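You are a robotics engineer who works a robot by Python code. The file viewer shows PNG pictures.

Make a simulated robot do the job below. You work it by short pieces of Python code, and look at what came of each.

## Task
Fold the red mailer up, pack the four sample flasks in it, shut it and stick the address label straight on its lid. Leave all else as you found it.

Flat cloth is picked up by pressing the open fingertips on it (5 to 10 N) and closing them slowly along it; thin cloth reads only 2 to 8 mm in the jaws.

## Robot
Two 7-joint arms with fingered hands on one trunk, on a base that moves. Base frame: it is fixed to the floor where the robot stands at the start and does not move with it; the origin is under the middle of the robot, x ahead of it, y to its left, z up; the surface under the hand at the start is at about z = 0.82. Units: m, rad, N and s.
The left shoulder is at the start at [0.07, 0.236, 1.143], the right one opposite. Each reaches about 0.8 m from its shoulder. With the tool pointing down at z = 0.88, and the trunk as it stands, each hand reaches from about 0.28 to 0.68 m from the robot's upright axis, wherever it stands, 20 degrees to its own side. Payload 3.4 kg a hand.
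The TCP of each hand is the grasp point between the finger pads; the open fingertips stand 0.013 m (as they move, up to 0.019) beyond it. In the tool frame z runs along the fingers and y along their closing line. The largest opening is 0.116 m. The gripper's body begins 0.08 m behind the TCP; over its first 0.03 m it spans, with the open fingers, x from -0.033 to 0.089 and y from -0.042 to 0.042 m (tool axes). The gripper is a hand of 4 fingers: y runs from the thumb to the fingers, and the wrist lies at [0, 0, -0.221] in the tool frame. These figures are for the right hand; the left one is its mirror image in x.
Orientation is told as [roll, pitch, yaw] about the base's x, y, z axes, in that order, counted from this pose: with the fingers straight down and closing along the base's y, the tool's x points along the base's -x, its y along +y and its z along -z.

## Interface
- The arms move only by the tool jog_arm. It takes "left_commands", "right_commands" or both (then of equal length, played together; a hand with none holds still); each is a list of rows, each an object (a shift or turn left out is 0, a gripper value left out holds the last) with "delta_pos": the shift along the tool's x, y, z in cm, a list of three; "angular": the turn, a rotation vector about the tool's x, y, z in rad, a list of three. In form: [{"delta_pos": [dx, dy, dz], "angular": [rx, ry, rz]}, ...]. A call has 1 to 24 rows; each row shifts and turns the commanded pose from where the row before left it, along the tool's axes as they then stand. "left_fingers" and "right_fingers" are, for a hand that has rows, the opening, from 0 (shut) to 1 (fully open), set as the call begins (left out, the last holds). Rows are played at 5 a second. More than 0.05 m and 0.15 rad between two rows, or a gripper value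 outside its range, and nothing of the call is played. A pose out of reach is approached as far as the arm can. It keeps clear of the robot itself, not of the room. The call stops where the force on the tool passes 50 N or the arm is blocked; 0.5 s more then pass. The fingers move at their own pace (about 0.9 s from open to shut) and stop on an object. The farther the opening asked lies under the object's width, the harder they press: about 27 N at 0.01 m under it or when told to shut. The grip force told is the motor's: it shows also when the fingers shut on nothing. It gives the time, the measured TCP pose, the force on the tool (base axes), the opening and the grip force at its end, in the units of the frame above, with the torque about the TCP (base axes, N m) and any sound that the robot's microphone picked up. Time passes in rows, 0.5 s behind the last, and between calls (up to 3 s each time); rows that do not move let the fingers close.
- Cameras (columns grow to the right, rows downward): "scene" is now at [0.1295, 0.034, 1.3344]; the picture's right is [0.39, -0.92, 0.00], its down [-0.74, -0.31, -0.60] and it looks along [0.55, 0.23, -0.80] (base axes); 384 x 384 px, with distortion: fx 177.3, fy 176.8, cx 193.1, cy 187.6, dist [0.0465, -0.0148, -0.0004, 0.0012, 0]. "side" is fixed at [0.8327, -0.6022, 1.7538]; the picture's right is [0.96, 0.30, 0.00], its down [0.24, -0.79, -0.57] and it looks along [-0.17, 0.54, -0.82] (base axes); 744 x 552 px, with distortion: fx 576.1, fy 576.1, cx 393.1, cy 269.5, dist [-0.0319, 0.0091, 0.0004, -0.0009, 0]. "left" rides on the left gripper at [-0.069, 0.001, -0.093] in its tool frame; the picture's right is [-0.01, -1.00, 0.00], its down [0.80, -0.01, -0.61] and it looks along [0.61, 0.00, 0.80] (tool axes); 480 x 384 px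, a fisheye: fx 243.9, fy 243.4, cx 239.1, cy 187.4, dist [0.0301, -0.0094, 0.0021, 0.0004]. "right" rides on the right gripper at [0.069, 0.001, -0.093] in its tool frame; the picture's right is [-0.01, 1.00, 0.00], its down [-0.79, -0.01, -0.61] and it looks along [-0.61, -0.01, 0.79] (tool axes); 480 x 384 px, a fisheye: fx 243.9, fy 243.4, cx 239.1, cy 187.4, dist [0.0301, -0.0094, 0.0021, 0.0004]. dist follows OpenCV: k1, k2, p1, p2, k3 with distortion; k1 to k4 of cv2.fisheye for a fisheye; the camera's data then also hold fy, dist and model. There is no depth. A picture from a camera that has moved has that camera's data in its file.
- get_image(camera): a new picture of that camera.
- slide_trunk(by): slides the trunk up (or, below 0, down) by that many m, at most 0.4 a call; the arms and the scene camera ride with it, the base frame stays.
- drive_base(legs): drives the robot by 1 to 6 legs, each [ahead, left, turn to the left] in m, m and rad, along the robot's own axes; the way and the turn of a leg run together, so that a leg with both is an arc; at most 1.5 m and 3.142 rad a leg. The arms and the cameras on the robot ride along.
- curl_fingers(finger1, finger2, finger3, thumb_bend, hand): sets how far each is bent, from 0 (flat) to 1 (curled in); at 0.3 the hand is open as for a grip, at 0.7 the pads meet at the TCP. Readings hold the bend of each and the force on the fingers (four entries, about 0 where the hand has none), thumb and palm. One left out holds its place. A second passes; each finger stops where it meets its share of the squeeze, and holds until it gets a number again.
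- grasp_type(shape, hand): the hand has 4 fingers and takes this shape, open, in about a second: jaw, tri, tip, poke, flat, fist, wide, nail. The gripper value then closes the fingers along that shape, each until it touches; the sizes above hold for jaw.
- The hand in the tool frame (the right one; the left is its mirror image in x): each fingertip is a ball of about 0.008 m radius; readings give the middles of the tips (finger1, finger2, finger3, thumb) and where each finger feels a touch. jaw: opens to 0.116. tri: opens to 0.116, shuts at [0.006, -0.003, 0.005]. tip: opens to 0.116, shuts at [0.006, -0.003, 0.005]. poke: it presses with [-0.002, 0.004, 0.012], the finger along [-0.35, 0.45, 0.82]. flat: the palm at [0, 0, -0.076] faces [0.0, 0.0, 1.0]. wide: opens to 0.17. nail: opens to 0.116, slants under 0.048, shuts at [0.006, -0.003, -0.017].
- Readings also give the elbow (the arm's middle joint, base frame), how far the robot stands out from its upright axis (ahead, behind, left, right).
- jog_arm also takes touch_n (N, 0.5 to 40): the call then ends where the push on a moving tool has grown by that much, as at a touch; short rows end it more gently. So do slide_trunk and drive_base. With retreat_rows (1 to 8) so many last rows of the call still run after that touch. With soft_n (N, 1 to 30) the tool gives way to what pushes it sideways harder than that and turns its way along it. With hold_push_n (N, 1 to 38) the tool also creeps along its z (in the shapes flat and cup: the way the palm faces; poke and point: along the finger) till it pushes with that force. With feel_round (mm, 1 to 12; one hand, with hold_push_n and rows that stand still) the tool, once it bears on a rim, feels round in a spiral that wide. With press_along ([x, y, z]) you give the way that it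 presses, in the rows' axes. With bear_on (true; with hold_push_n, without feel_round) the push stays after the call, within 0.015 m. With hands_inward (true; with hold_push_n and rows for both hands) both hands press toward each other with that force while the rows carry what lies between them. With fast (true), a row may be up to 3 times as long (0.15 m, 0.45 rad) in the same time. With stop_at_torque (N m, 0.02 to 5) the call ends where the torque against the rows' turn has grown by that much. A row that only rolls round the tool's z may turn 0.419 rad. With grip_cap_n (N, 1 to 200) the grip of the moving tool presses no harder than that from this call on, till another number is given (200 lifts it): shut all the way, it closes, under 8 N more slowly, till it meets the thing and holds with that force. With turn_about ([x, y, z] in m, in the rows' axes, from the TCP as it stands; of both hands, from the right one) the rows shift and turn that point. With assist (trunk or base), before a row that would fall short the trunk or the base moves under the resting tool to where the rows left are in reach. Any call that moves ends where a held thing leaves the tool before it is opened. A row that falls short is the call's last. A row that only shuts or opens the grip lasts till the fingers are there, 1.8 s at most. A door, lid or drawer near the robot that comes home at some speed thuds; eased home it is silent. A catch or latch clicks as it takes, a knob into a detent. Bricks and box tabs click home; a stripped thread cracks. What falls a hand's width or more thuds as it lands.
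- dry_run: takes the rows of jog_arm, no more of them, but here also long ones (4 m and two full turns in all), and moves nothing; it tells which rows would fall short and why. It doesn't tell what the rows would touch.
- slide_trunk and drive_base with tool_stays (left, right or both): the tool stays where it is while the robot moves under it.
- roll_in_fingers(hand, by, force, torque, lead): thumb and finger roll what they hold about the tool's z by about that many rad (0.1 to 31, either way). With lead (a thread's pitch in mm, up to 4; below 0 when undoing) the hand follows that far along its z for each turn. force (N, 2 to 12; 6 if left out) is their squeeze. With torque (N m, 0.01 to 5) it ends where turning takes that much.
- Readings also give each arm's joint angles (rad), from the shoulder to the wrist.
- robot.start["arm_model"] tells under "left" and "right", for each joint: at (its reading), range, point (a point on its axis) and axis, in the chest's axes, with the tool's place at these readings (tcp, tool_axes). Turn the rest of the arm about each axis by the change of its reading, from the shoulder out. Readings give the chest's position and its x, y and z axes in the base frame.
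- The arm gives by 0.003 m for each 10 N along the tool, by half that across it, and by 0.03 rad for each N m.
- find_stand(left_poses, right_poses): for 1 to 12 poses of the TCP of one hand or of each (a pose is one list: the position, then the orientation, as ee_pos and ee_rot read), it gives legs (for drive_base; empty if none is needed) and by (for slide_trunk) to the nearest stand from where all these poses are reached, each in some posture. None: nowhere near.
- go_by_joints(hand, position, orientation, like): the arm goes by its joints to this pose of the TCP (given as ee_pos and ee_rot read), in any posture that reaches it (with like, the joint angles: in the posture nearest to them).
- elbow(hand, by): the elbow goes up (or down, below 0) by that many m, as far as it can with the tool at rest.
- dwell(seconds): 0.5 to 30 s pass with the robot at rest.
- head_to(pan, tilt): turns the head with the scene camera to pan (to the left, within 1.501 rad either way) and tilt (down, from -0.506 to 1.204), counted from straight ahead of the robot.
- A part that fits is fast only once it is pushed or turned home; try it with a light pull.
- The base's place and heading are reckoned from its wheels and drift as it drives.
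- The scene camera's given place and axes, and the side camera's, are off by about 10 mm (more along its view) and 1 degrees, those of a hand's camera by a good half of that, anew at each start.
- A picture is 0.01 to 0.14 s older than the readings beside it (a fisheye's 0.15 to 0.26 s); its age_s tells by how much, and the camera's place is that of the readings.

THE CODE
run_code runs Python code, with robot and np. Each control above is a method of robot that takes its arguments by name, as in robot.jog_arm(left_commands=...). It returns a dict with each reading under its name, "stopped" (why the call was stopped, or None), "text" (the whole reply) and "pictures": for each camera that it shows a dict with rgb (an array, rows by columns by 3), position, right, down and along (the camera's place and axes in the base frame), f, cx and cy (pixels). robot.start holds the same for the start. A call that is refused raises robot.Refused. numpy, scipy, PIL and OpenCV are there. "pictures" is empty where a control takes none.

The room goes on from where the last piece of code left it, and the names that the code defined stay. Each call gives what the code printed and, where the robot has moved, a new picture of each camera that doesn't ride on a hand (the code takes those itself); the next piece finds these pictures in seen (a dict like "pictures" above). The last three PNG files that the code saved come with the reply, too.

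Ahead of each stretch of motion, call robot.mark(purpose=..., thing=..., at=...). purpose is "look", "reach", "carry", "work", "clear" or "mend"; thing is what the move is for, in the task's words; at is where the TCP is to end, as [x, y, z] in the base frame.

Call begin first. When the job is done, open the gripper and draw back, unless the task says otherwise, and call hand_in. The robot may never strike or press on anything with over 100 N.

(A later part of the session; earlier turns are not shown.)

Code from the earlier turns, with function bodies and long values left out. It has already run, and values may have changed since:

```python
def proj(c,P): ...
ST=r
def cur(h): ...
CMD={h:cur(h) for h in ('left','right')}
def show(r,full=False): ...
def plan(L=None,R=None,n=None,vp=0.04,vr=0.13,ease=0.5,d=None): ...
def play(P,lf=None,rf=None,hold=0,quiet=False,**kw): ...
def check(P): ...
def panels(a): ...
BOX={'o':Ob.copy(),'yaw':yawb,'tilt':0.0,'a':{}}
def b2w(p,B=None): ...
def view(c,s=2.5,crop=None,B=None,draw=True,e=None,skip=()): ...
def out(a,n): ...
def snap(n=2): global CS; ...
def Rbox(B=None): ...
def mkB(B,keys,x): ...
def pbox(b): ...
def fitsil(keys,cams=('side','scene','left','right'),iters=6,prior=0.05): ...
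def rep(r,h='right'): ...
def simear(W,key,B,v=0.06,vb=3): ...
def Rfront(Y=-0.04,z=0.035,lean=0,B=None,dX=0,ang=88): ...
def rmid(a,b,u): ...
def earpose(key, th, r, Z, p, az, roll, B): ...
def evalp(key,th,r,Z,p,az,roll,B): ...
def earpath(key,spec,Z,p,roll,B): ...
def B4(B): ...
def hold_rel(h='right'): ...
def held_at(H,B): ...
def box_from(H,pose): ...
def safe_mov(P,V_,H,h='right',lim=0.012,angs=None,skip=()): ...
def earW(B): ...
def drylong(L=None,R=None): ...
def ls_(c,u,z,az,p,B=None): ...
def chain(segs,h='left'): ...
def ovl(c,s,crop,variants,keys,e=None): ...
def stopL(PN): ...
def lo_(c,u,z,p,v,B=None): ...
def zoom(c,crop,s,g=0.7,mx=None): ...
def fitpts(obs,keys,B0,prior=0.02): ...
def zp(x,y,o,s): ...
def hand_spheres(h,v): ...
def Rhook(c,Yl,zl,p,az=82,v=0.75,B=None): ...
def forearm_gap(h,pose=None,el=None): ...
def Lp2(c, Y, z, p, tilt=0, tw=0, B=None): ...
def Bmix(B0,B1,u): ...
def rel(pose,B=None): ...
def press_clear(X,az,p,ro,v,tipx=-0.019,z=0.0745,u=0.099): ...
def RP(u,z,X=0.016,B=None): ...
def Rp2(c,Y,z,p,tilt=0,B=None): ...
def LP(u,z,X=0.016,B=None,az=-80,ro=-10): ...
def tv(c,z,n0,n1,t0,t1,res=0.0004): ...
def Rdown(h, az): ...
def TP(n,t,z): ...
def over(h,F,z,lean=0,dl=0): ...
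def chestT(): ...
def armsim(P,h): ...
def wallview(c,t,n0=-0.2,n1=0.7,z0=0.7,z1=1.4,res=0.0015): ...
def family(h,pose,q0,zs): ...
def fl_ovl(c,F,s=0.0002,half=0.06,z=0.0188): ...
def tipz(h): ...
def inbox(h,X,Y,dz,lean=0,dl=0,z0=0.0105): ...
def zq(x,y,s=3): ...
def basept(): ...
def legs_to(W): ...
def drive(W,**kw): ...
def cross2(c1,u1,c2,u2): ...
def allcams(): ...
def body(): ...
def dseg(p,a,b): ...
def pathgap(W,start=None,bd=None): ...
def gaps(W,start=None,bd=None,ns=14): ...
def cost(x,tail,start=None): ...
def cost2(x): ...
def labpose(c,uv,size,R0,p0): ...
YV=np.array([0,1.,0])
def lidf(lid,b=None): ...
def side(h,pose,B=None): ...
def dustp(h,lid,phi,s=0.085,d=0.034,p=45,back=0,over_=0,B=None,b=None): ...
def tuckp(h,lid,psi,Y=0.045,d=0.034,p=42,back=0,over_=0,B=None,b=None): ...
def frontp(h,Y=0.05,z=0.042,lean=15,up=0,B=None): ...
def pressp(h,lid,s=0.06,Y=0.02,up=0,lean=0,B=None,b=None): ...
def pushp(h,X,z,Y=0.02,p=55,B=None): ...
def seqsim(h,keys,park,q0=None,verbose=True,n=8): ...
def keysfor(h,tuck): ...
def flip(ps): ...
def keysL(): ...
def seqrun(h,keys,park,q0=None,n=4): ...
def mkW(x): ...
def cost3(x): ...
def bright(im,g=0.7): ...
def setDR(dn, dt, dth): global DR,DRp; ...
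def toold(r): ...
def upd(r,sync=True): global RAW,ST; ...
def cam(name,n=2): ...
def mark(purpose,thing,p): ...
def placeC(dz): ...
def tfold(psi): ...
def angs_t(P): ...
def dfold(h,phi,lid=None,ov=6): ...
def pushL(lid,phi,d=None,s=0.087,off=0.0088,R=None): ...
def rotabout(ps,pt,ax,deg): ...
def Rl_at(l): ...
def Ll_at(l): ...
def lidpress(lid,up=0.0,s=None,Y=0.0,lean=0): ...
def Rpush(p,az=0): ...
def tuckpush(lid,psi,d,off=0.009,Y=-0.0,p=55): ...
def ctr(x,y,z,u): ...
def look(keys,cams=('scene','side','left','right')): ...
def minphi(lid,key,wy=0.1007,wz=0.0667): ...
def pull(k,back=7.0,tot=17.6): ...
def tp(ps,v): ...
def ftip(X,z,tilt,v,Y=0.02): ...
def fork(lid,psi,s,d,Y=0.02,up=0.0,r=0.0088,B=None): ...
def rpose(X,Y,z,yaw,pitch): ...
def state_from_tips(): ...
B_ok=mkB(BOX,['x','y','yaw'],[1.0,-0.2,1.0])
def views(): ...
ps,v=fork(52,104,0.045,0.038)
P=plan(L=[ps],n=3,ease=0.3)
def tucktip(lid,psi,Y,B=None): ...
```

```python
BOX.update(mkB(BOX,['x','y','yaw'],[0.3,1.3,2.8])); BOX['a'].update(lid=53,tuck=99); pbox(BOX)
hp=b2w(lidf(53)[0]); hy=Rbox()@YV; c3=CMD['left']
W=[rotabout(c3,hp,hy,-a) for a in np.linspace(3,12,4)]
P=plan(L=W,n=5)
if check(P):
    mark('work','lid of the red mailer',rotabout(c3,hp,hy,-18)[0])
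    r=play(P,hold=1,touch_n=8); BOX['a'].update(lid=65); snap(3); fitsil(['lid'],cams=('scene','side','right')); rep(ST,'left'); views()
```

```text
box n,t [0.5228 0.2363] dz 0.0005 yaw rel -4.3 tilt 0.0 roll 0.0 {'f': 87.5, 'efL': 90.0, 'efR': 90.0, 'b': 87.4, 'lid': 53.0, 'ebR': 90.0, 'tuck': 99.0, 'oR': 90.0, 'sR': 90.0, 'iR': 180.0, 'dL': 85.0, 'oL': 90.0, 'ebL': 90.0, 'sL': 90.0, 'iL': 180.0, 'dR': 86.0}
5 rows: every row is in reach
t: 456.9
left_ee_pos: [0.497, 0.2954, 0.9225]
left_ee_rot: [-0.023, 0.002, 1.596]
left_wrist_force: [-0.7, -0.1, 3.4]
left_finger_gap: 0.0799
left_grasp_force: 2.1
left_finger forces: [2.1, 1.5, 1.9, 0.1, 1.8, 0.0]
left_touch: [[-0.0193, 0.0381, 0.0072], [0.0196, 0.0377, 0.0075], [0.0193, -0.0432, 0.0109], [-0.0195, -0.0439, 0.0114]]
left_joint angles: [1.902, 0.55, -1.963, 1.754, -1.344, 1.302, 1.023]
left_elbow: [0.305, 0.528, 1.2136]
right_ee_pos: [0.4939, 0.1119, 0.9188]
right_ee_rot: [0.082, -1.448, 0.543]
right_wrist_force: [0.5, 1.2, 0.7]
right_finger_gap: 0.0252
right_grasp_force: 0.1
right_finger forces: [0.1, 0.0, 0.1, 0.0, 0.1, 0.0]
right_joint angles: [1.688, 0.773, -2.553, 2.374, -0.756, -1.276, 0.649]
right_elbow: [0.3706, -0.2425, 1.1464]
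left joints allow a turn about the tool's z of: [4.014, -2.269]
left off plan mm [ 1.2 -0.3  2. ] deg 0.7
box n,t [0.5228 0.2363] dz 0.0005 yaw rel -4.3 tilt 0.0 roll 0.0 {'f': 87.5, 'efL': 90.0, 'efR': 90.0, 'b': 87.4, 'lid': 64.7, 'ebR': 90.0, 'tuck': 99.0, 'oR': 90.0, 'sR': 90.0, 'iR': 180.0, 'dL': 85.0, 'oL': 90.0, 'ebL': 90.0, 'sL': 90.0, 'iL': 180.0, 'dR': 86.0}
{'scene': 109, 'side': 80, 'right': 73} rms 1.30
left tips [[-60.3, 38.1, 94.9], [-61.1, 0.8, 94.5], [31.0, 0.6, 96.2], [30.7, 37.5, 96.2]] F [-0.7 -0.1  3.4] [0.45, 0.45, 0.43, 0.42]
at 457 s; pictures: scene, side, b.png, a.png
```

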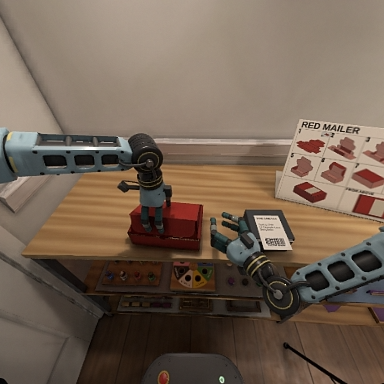

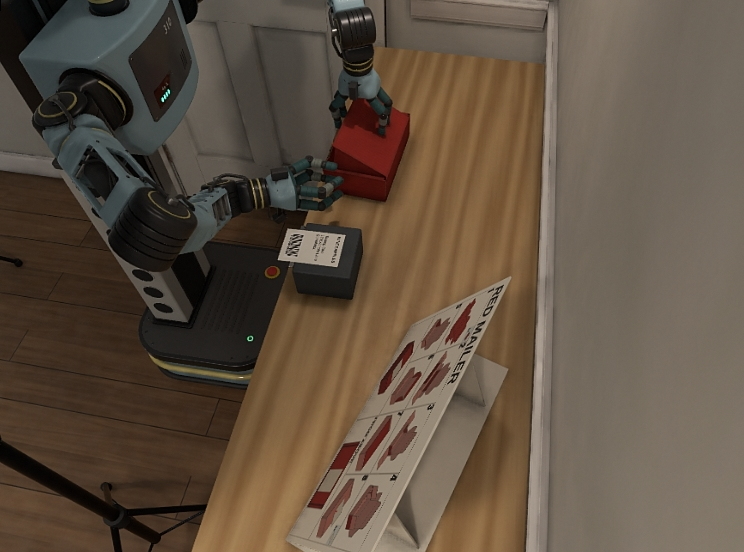

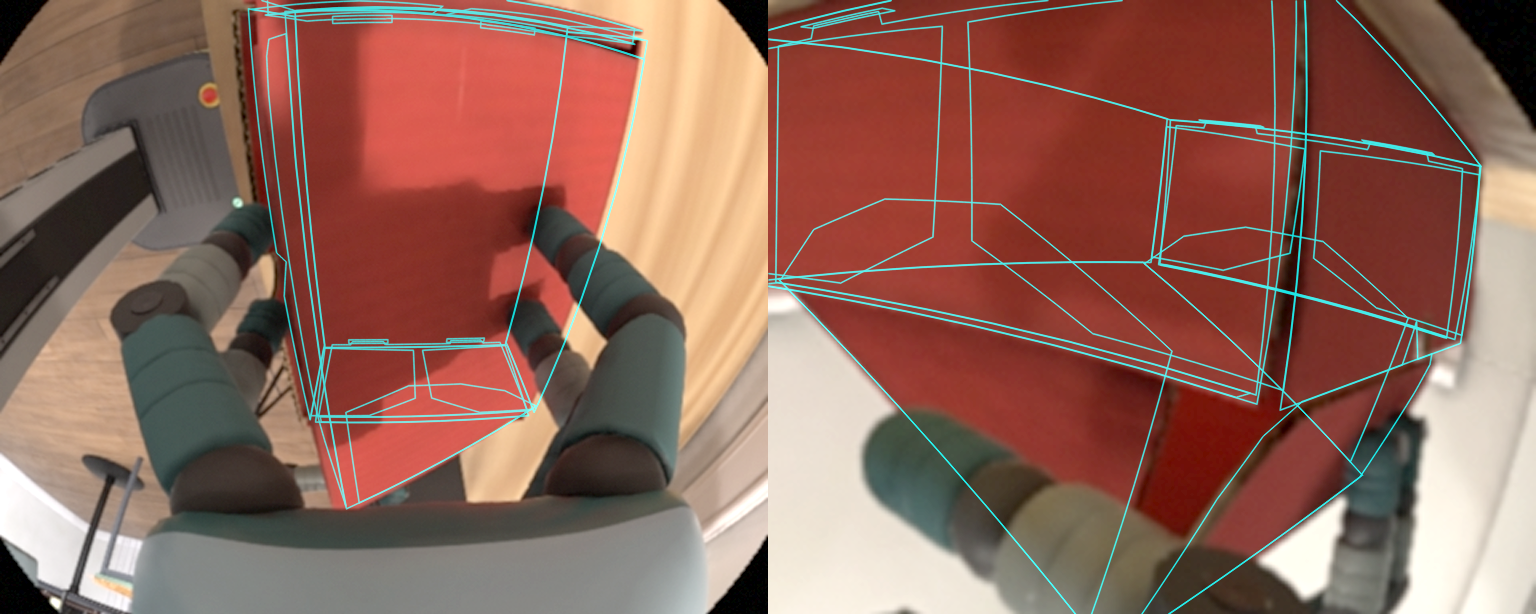

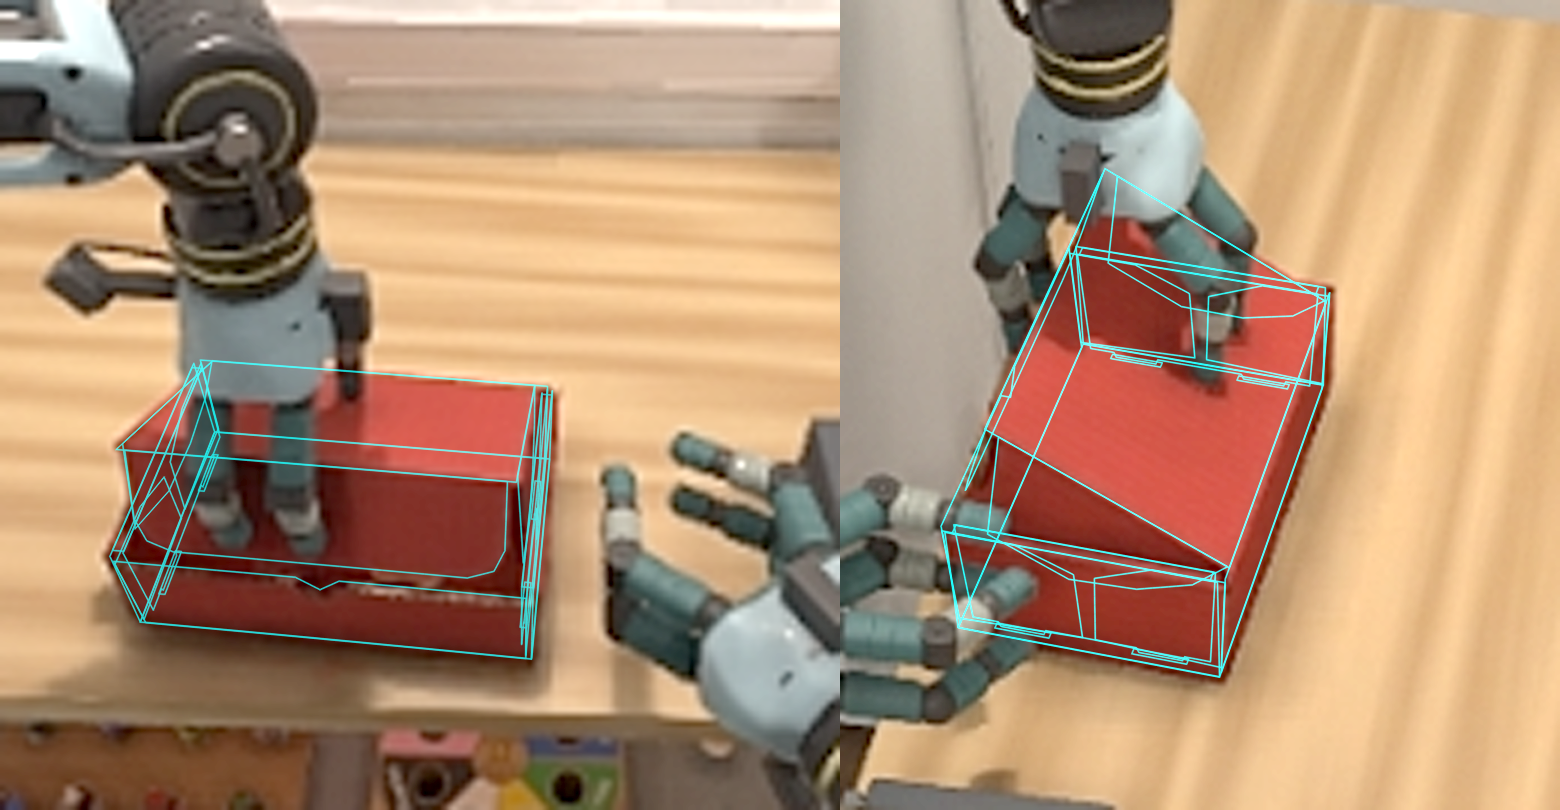

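```python
c4=CMD['left']
W=[rotabout(c4,hp,hy,-a) for a in np.linspace(2.125,8.5,4)]
P=plan(L=W,n=5)
if check(P):
    r=play(P,hold=1,touch_n=6); BOX['a'].update(lid=73); snap(3); fitsil(['lid'],cams=('scene','side','right')); rep(ST,'left'); views()
    out(np.hstack([bright(view(CS['left'],3,(100,0,300,300),draw=False)),bright(view(CS['right'],6,(360,60,480,210),draw=False))]),'c.png')
```

```text
5 rows: every row is in reach
t: 459.3
left_ee_pos: [0.4934, 0.2956, 0.908]
left_ee_rot: [-0.166, 0.0, 1.594]
left_wrist_force: [-2.9, -0.4, 1.8]
left_finger_gap: 0.0815
left_grasp_force: 1.3
left_finger forces: [1.7, 1.2, 1.1, 0.0, 1.1, 0.1]
left_touch: [[-0.0187, 0.0425, 0.0074], [0.0187, 0.0414, 0.007], [0.0187, -0.0452, 0.0117], [-0.0185, -0.045, 0.0112]]
left_joint angles: [1.923, 0.602, -2.011, 1.915, -1.529, 1.19, 1.173]
left_elbow: [0.2962, 0.5411, 1.2162]
right_ee_pos: [0.4938, 0.112, 0.9188]
right_ee_rot: [0.082, -1.448, 0.543]
right_wrist_force: [-0.4, -0.1, -0.4]
right_finger_gap: 0.0252
right_grasp_force: 0.0
right_finger forces: [0.1, 0.1, 0.0, 0.0, 0.0, 0.0]
right_joint angles: [1.688, 0.773, -2.553, 2.374, -0.754, -1.276, 0.649]
right_elbow: [0.3706, -0.2425, 1.1464]
left joints allow a turn about the tool's z of: [4.014, -1.92]
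left off plan mm [1.5 0.  0.6] deg 0.4
box n,t [0.5228 0.2363] dz 0.0005 yaw rel -4.3 tilt 0.0 roll 0.0 {'f': 87.5, 'efL': 90.0, 'efR': 90.0, 'b': 87.4, 'lid': 71.7, 'ebR': 90.0, 'tuck': 99.0, 'oR': 90.0, 'sR': 90.0, 'iR': 180.0, 'dL': 85.0, 'oL': 90.0, 'ebL': 90.0, 'sL': 90.0, 'iL': 180.0, 'dR': 86.0}
{'scene': 103, 'side': 72, 'right': 52} rms 1.70
left tips [[-67.0, 39.4, 73.1], [-66.6, 1.0, 72.9], [28.4, 1.0, 90.2], [28.9, 38.9, 89.3]] F [-2.9 -0.3  1.8] [0.43, 0.42, 0.42, 0.42]
at 459 s; pictures: scene, side, b.png, a.png, c.png
```

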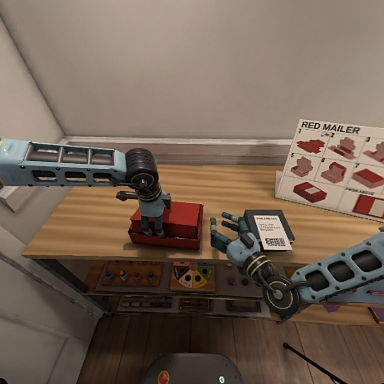

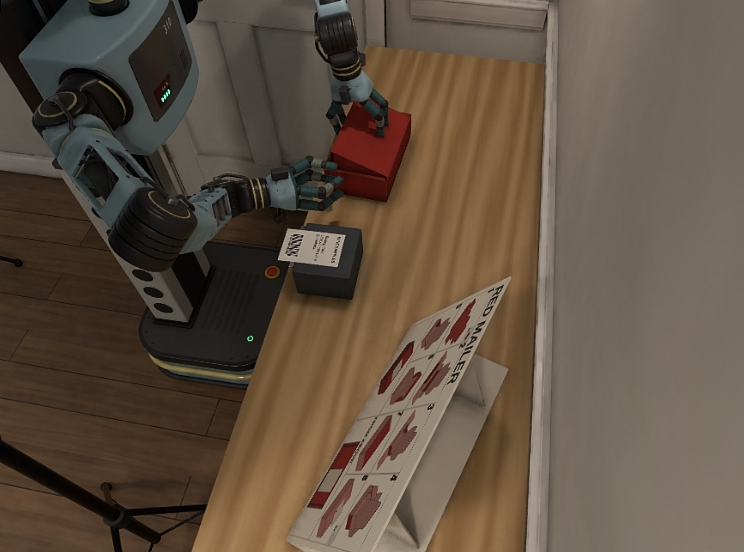

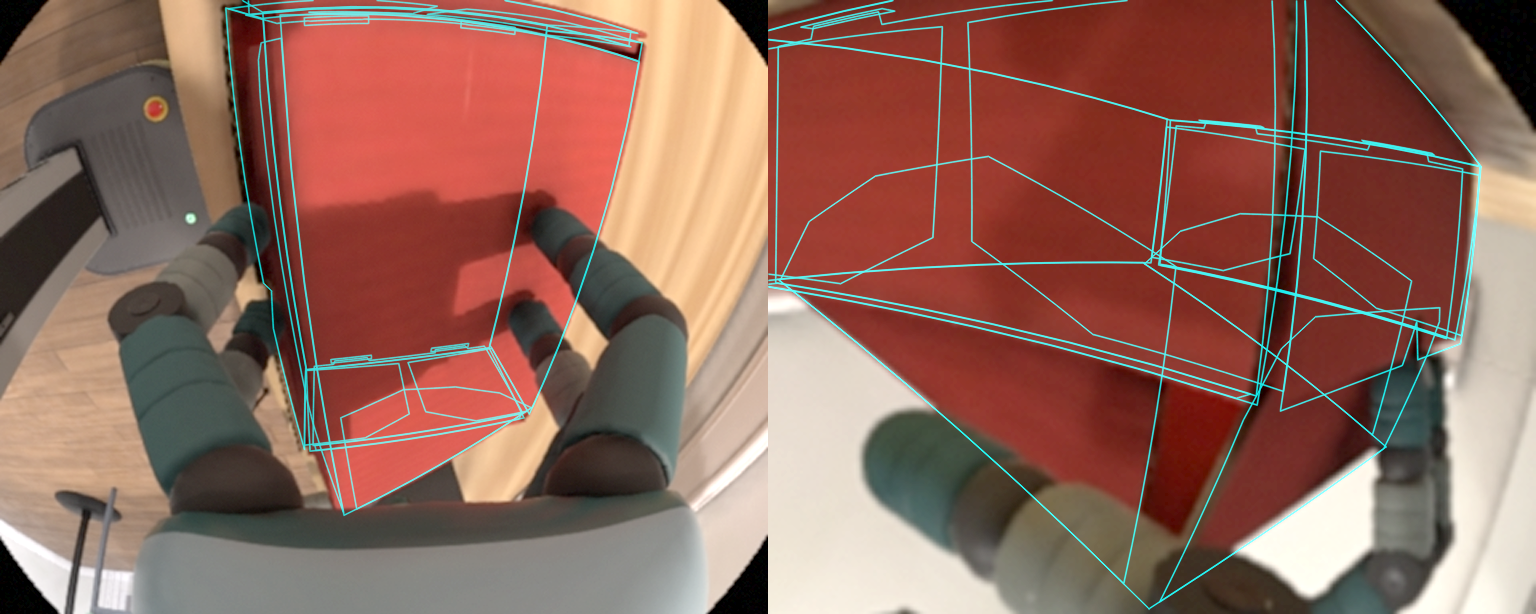

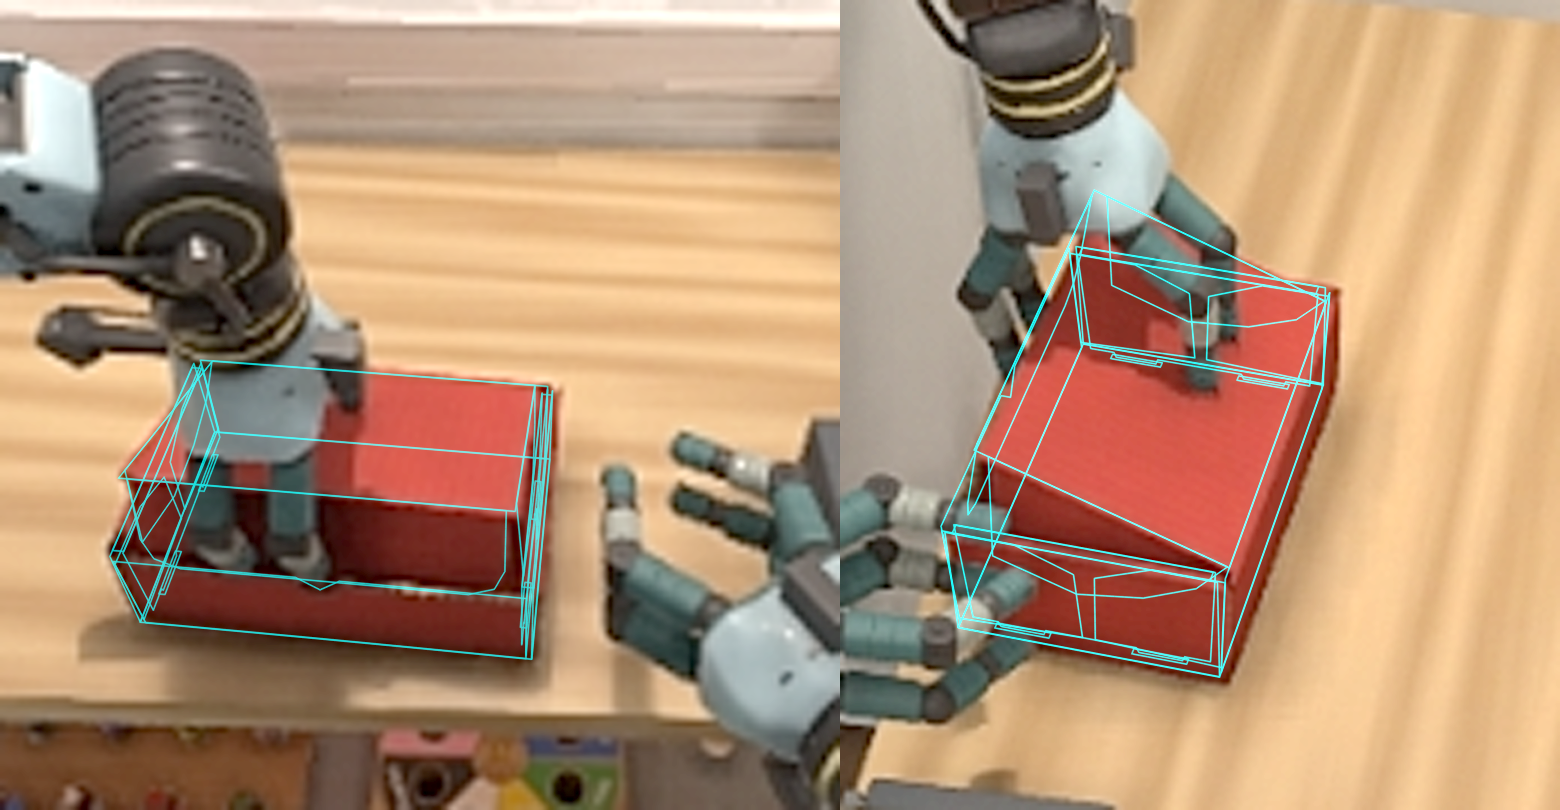

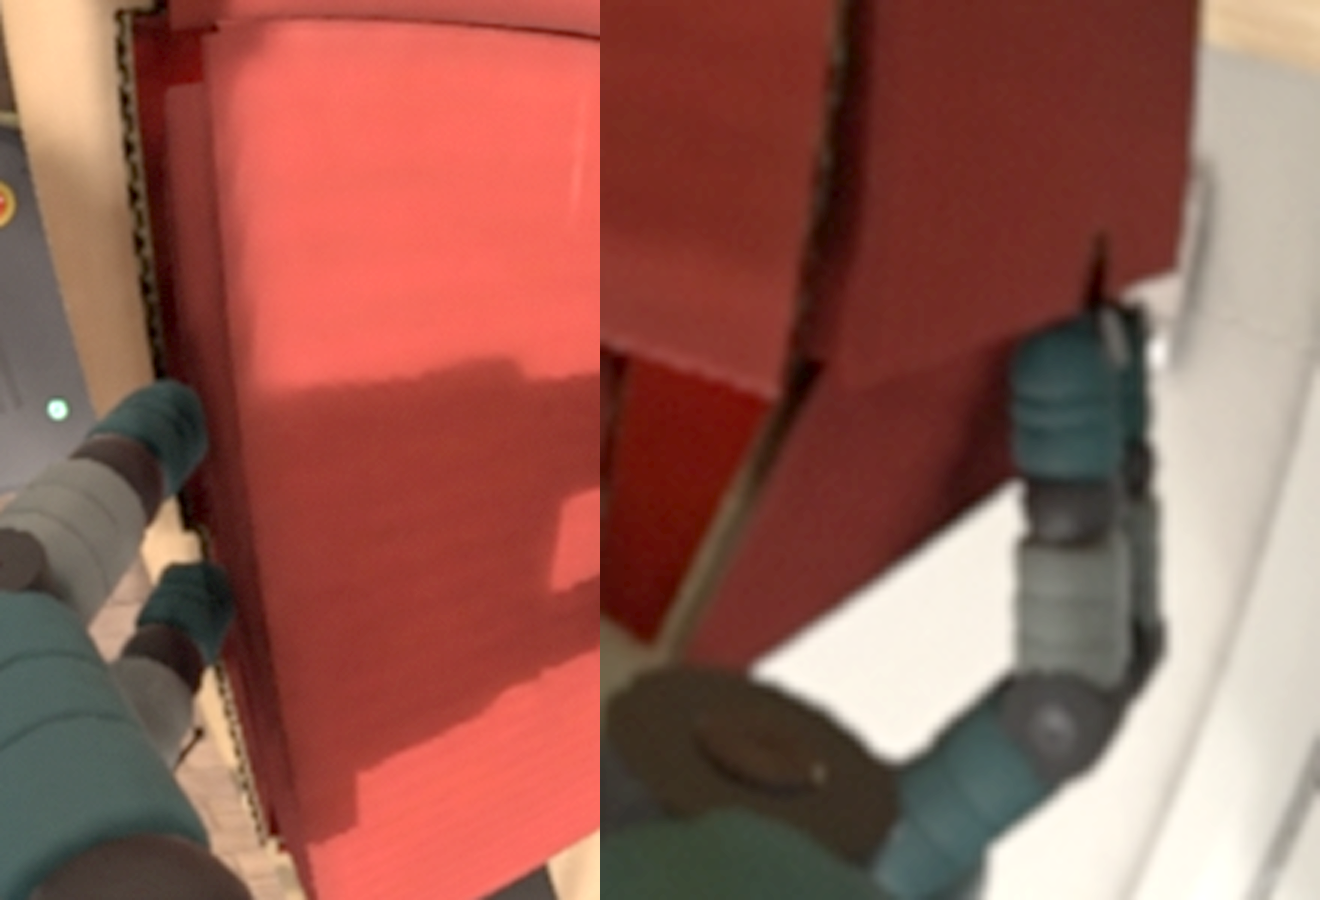

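```python
r=upd(robot.curl_fingers(finger1=0.3,finger2=0.3,hand='left'),False); show(r)
BOX['a'].update(tuck=95); snap(3); fitsil(['x','y','yaw','lid'],cams=('scene','side','right','left')); rep(ST,'left'); views()
```

```text
t: 460.8
left_ee_pos: [0.4931, 0.2963, 0.9066]
left_ee_rot: [-0.166, -0.001, 1.595]
left_wrist_force: [1.1, -0.2, 2.1]
left_mean force: [-0.58, -0.01, 2.82]
left_finger_gap: 0.1026
left_grasp_force: 0.5
left_finger forces: [0.0, 0.0, 1.1, 0.0, 0.8, 0.0]
left_touch: [-, -, [0.018, -0.0453, 0.0109], [-0.0186, -0.0447, 0.0111]]
left_joint angles: [1.923, 0.602, -2.012, 1.915, -1.531, 1.19, 1.175]
left_elbow: [0.2962, 0.5411, 1.2162]
right_ee_pos: [0.4939, 0.112, 0.9187]
right_ee_rot: [0.082, -1.447, 0.543]
right_wrist_force: [0.1, -0.3, 0.4]
right_mean force: [-0.14, -0.02, -0.15]
right_finger_gap: 0.0252
right_grasp_force: 0.0
right_finger forces: [0.1, 0.0, 0.0, 0.0, 0.0, 0.0]
right_joint angles: [1.688, 0.775, -2.553, 2.375, -0.756, -1.276, 0.648]
right_elbow: [0.3706, -0.2425, 1.1464]
box n,t [0.5256 0.235 ] dz 0.0005 yaw rel -5.4 tilt 0.0 roll 0.0 {'f': 87.5, 'efL': 90.0, 'efR': 90.0, 'b': 87.4, 'lid': 73.3, 'ebR': 90.0, 'tuck': 95.0, 'oR': 90.0, 'sR': 90.0, 'iR': 180.0, 'dL': 85.0, 'oL': 90.0, 'ebL': 90.0, 'sL': 90.0, 'iL': 180.0, 'dR': 86.0}
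{'scene': 99, 'side': 80, 'right': 71, 'left': 65} rms 1.21
left tips [[-92.1, 39.0, 70.7], [-86.1, 1.3, 69.8], [25.3, 3.4, 88.7], [24.9, 41.3, 87.9]] F [-0.6 -0.   2.8] [0.27, 0.31, 0.42, 0.42]
at 461 s; pictures: scene, side, b.png, a.png
```

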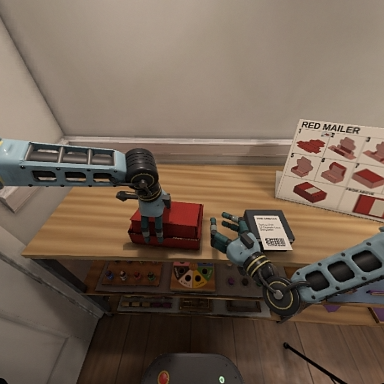

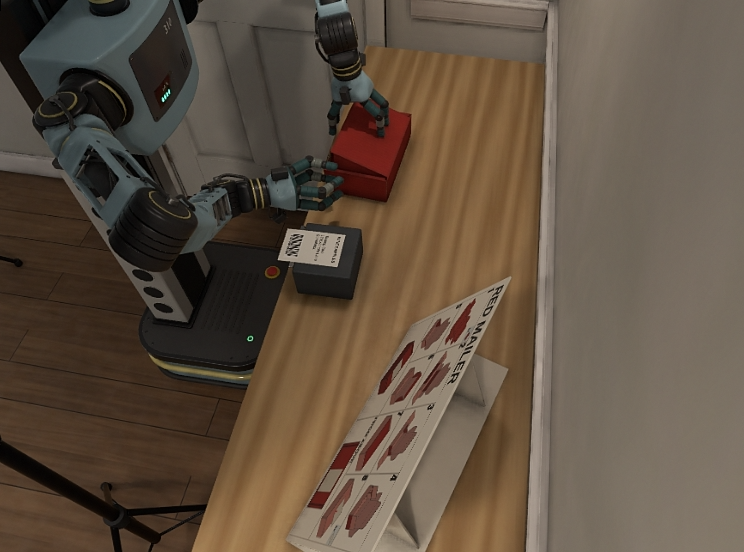

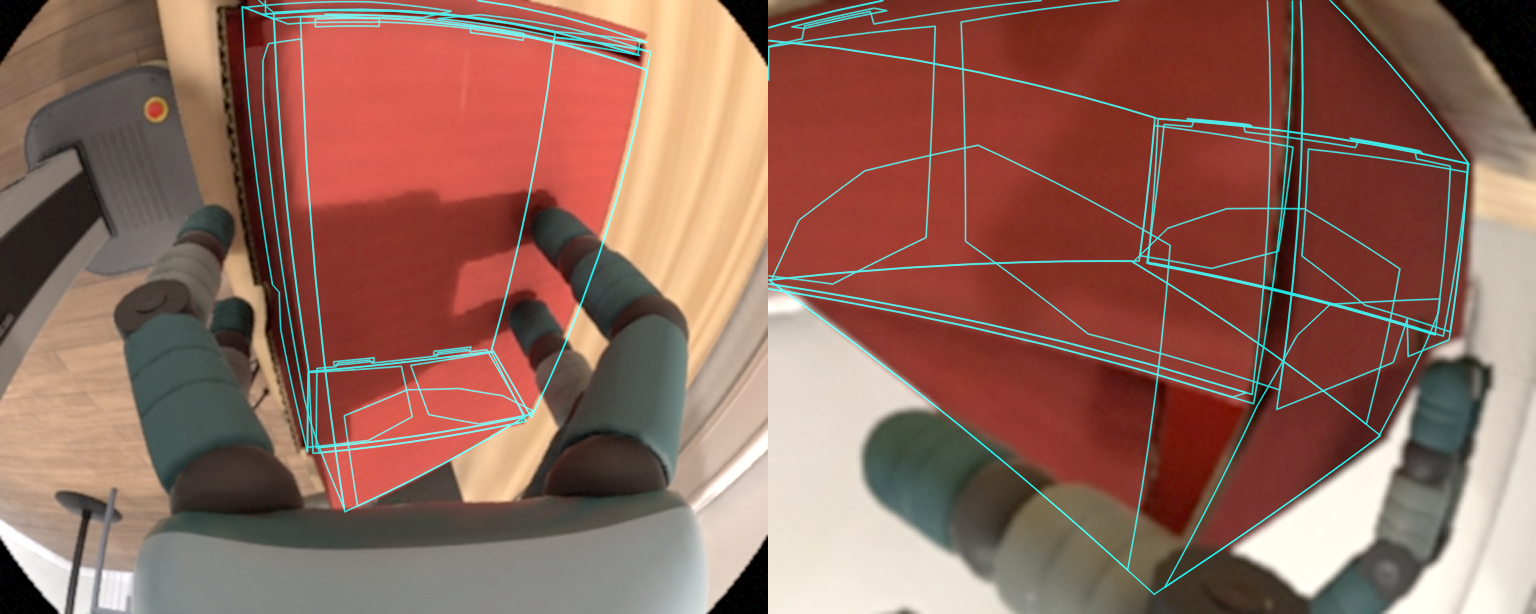

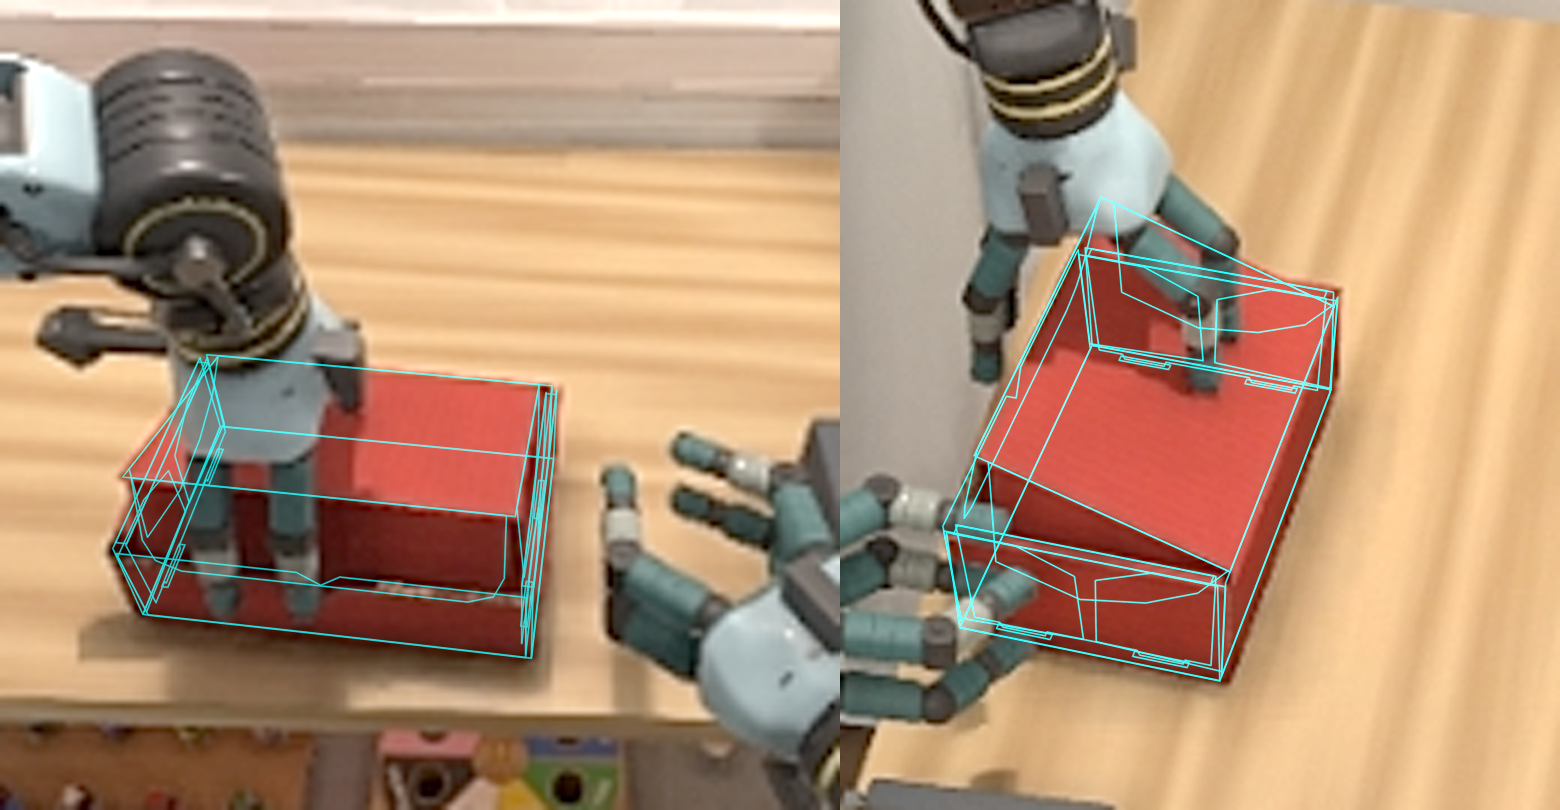

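```python
BOX.update(mkB(BOX,['x','y','yaw'],[-0.3,0.8,2.5])); pbox(BOX)
C1,C2=state_from_tips(); print(C1,C2)
c5=cur('left'); pb=b2w(C2)
def pr(k,dz=-0.0185,tilt=11):
    q=rotabout(c5,pb,hy,tilt*k); return q[0]+Rbox()@np.array([0.0012*k-0.0012*np.sin(np.pi*k),0,dz*k]),q[1]
W=[pr(k) for k in np.linspace(0.2,1,5)]
P=plan(L=W,n=7)
if check(P):
    mark('work','lid of the red mailer',W[-1][0])
    r=play(P,hold=2,touch_n=20); BOX['a'].update(lid=90,tuck=90,dL=86); snap(3); fitsil(['lid'],cams=('scene','side','right')); rep(ST,'left'); views()
```

```text
box n,t [0.5253 0.2358] dz 0.0005 yaw rel -4.4 tilt 0.0 roll 0.0 {'f': 87.5, 'efL': 90.0, 'efR': 90.0, 'b': 87.4, 'lid': 73.3, 'ebR': 90.0, 'tuck': 95.0, 'oR': 90.0, 'sR': 90.0, 'iR': 180.0, 'dL': 85.0, 'oL': 90.0, 'ebL': 90.0, 'sL': 90.0, 'iL': 180.0, 'dR': 86.0}
[-0.08838766  0.02094921  0.07025244] [0.02584603 0.02111031 0.08832687]
7 rows: every row is in reach
t: 462.7
left_ee_pos: [0.495, 0.2964, 0.9001]
left_ee_rot: [0.009, -0.001, 1.599]
left_wrist_force: [-2.6, -0.6, 10.2]
left_mean force: [-1.99, -0.03, 9.09]
left_finger_gap: 0.0984
left_grasp_force: 4.7
left_finger forces: [0.0, 0.0, 6.0, 0.1, 3.5, 0.1]
left_touch: [-, -, [0.0191, -0.0521, 0.0134], [-0.0191, -0.0526, 0.013]]
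left_joint angles: [1.874, 0.525, -2.0, 1.721, -1.335, 1.274, 1.007]
left_elbow: [0.3106, 0.5243, 1.2068]
right_ee_pos: [0.4934, 0.1119, 0.919]
right_ee_rot: [0.08, -1.448, 0.545]
right_wrist_force: [0.2, -0.4, -0.5]
right_mean force: [0.19, 0.48, -0.3]
right_finger_gap: 0.0252
right_grasp_force: 0.1
right_finger forces: [0.0, 0.0, 0.1, 0.1, 0.1, 0.0]
right_joint angles: [1.691, 0.775, -2.553, 2.375, -0.752, -1.274, 0.648]
right_elbow: [0.3683, -0.243, 1.1454]
left joints allow a turn about the tool's z of: [4.014, -2.269]
left off plan mm [0.5 0.1 2.7] deg 1.0
box n,t [0.5253 0.2358] dz 0.0005 yaw rel -4.4 tilt 0.0 roll 0.0 {'f': 87.5, 'efL': 90.0, 'efR': 90.0, 'b': 87.4, 'lid': 91.5, 'ebR': 90.0, 'tuck': 90.0, 'oR': 90.0, 'sR': 90.0, 'iR': 180.0, 'dL': 86.0, 'oL': 90.0, 'ebL': 90.0, 'sL': 90.0, 'iL': 180.0, 'dR': 86.0}
{'scene': 93, 'side': 62, 'right': 79} rms 1.35
left tips [[-86.2, 39.5, 73.6], [-85.4, 1.8, 74.5], [26.1, 1.9, 72.9], [27.6, 40.1, 72.8]] F [-2.   0.   9.1] [0.3, 0.31, 0.43, 0.42]
at 463 s; pictures: scene, side, b.png, a.png
```

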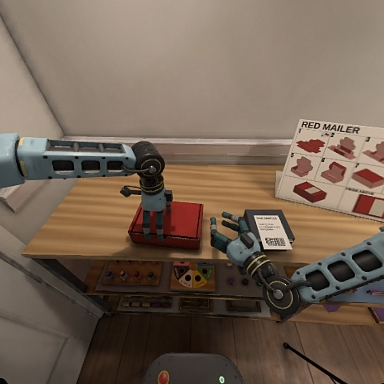

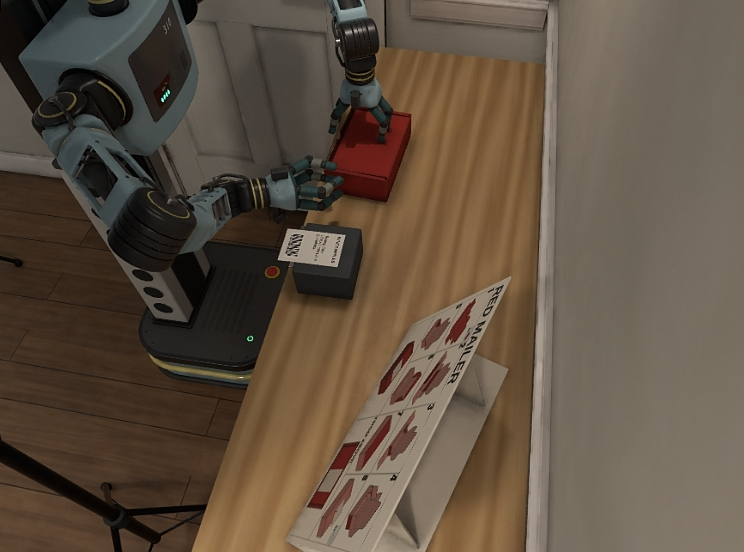

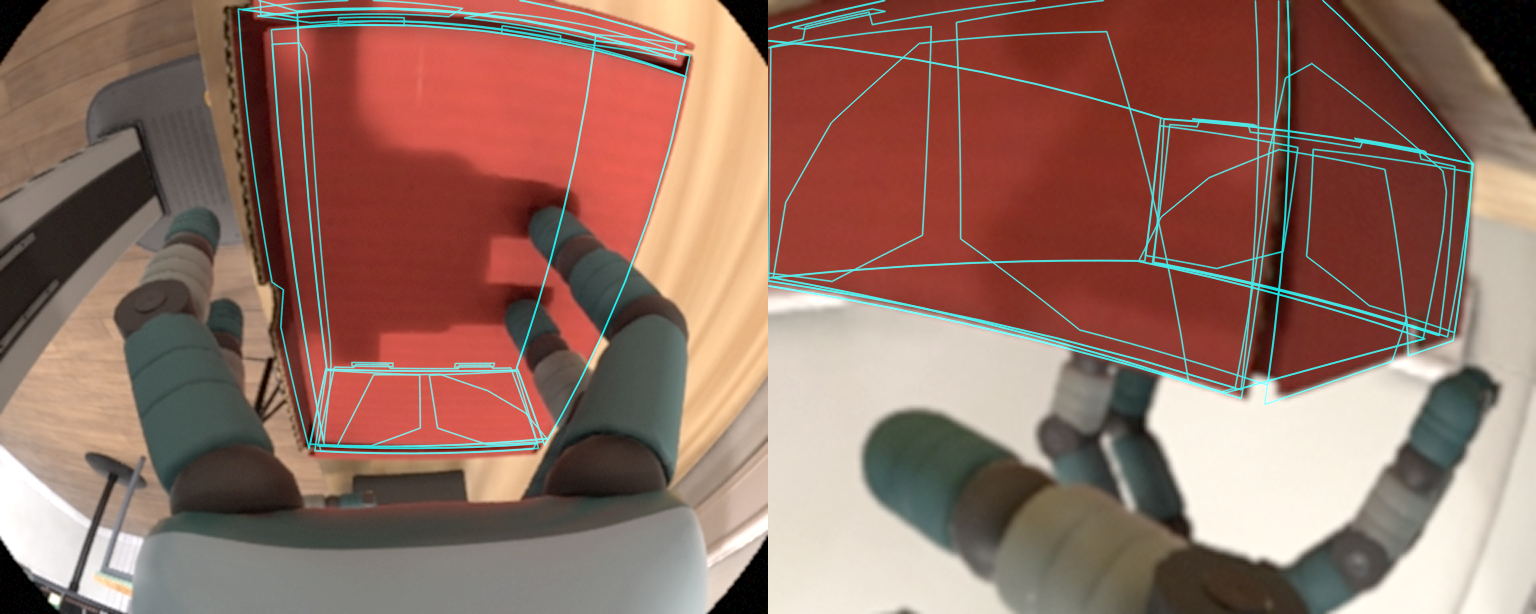

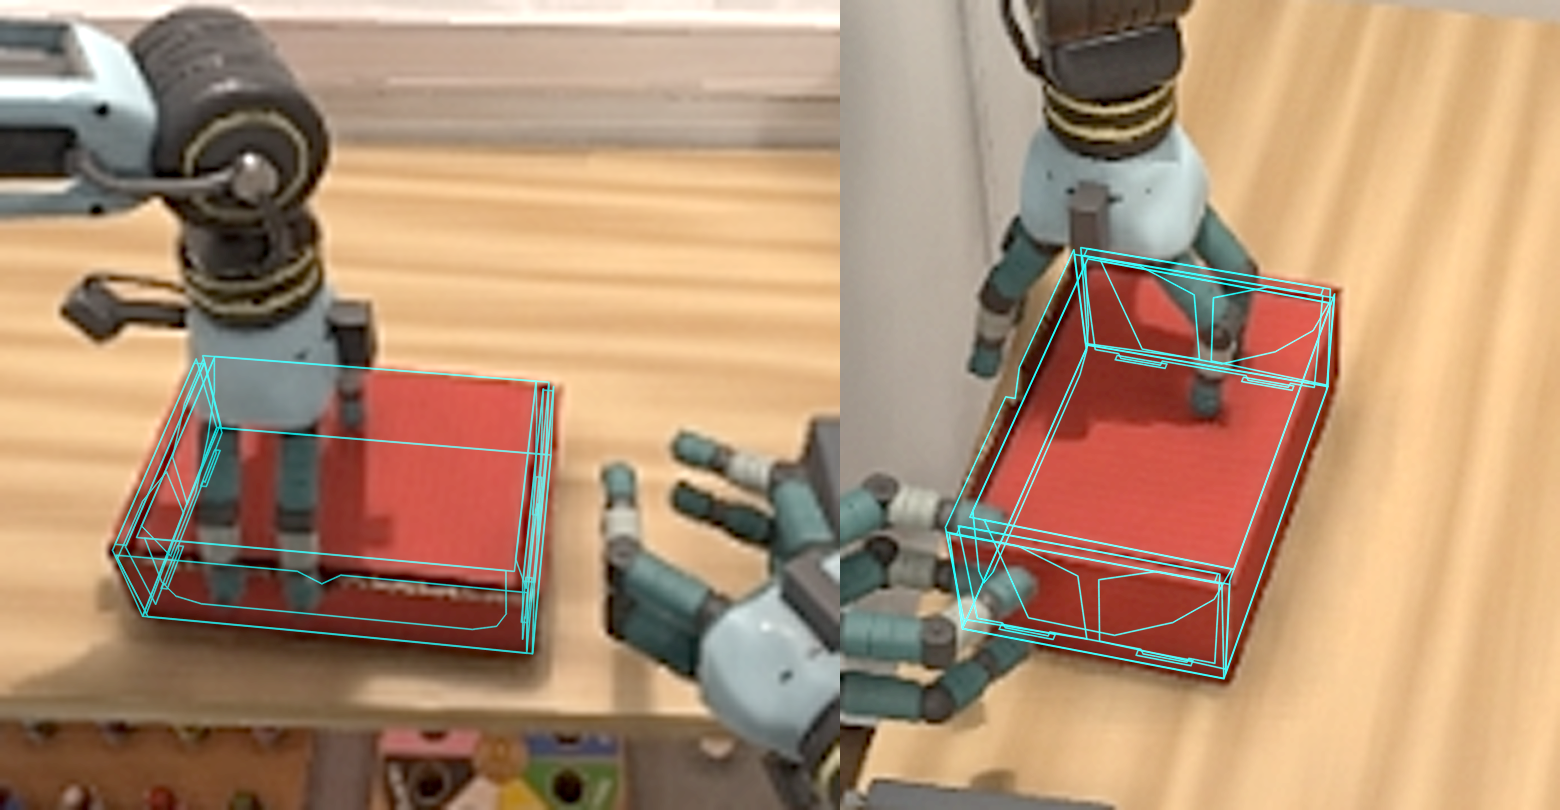

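```python
out(np.hstack([bright(view(CS['left'],2.2,(110,0,460,310),draw=False)),bright(view(CS['right'],3.55,(260,0,480,192),draw=False))[:682]]),'b.png')
out(np.hstack([bright(view(CS['scene'],8,(115,180,215,265),draw=False)),bright(view(CS['side'],6.8,(310,100,420,200),draw=False))]),'a.png')
```

```text
at 463 s; pictures: b.png, a.png
```

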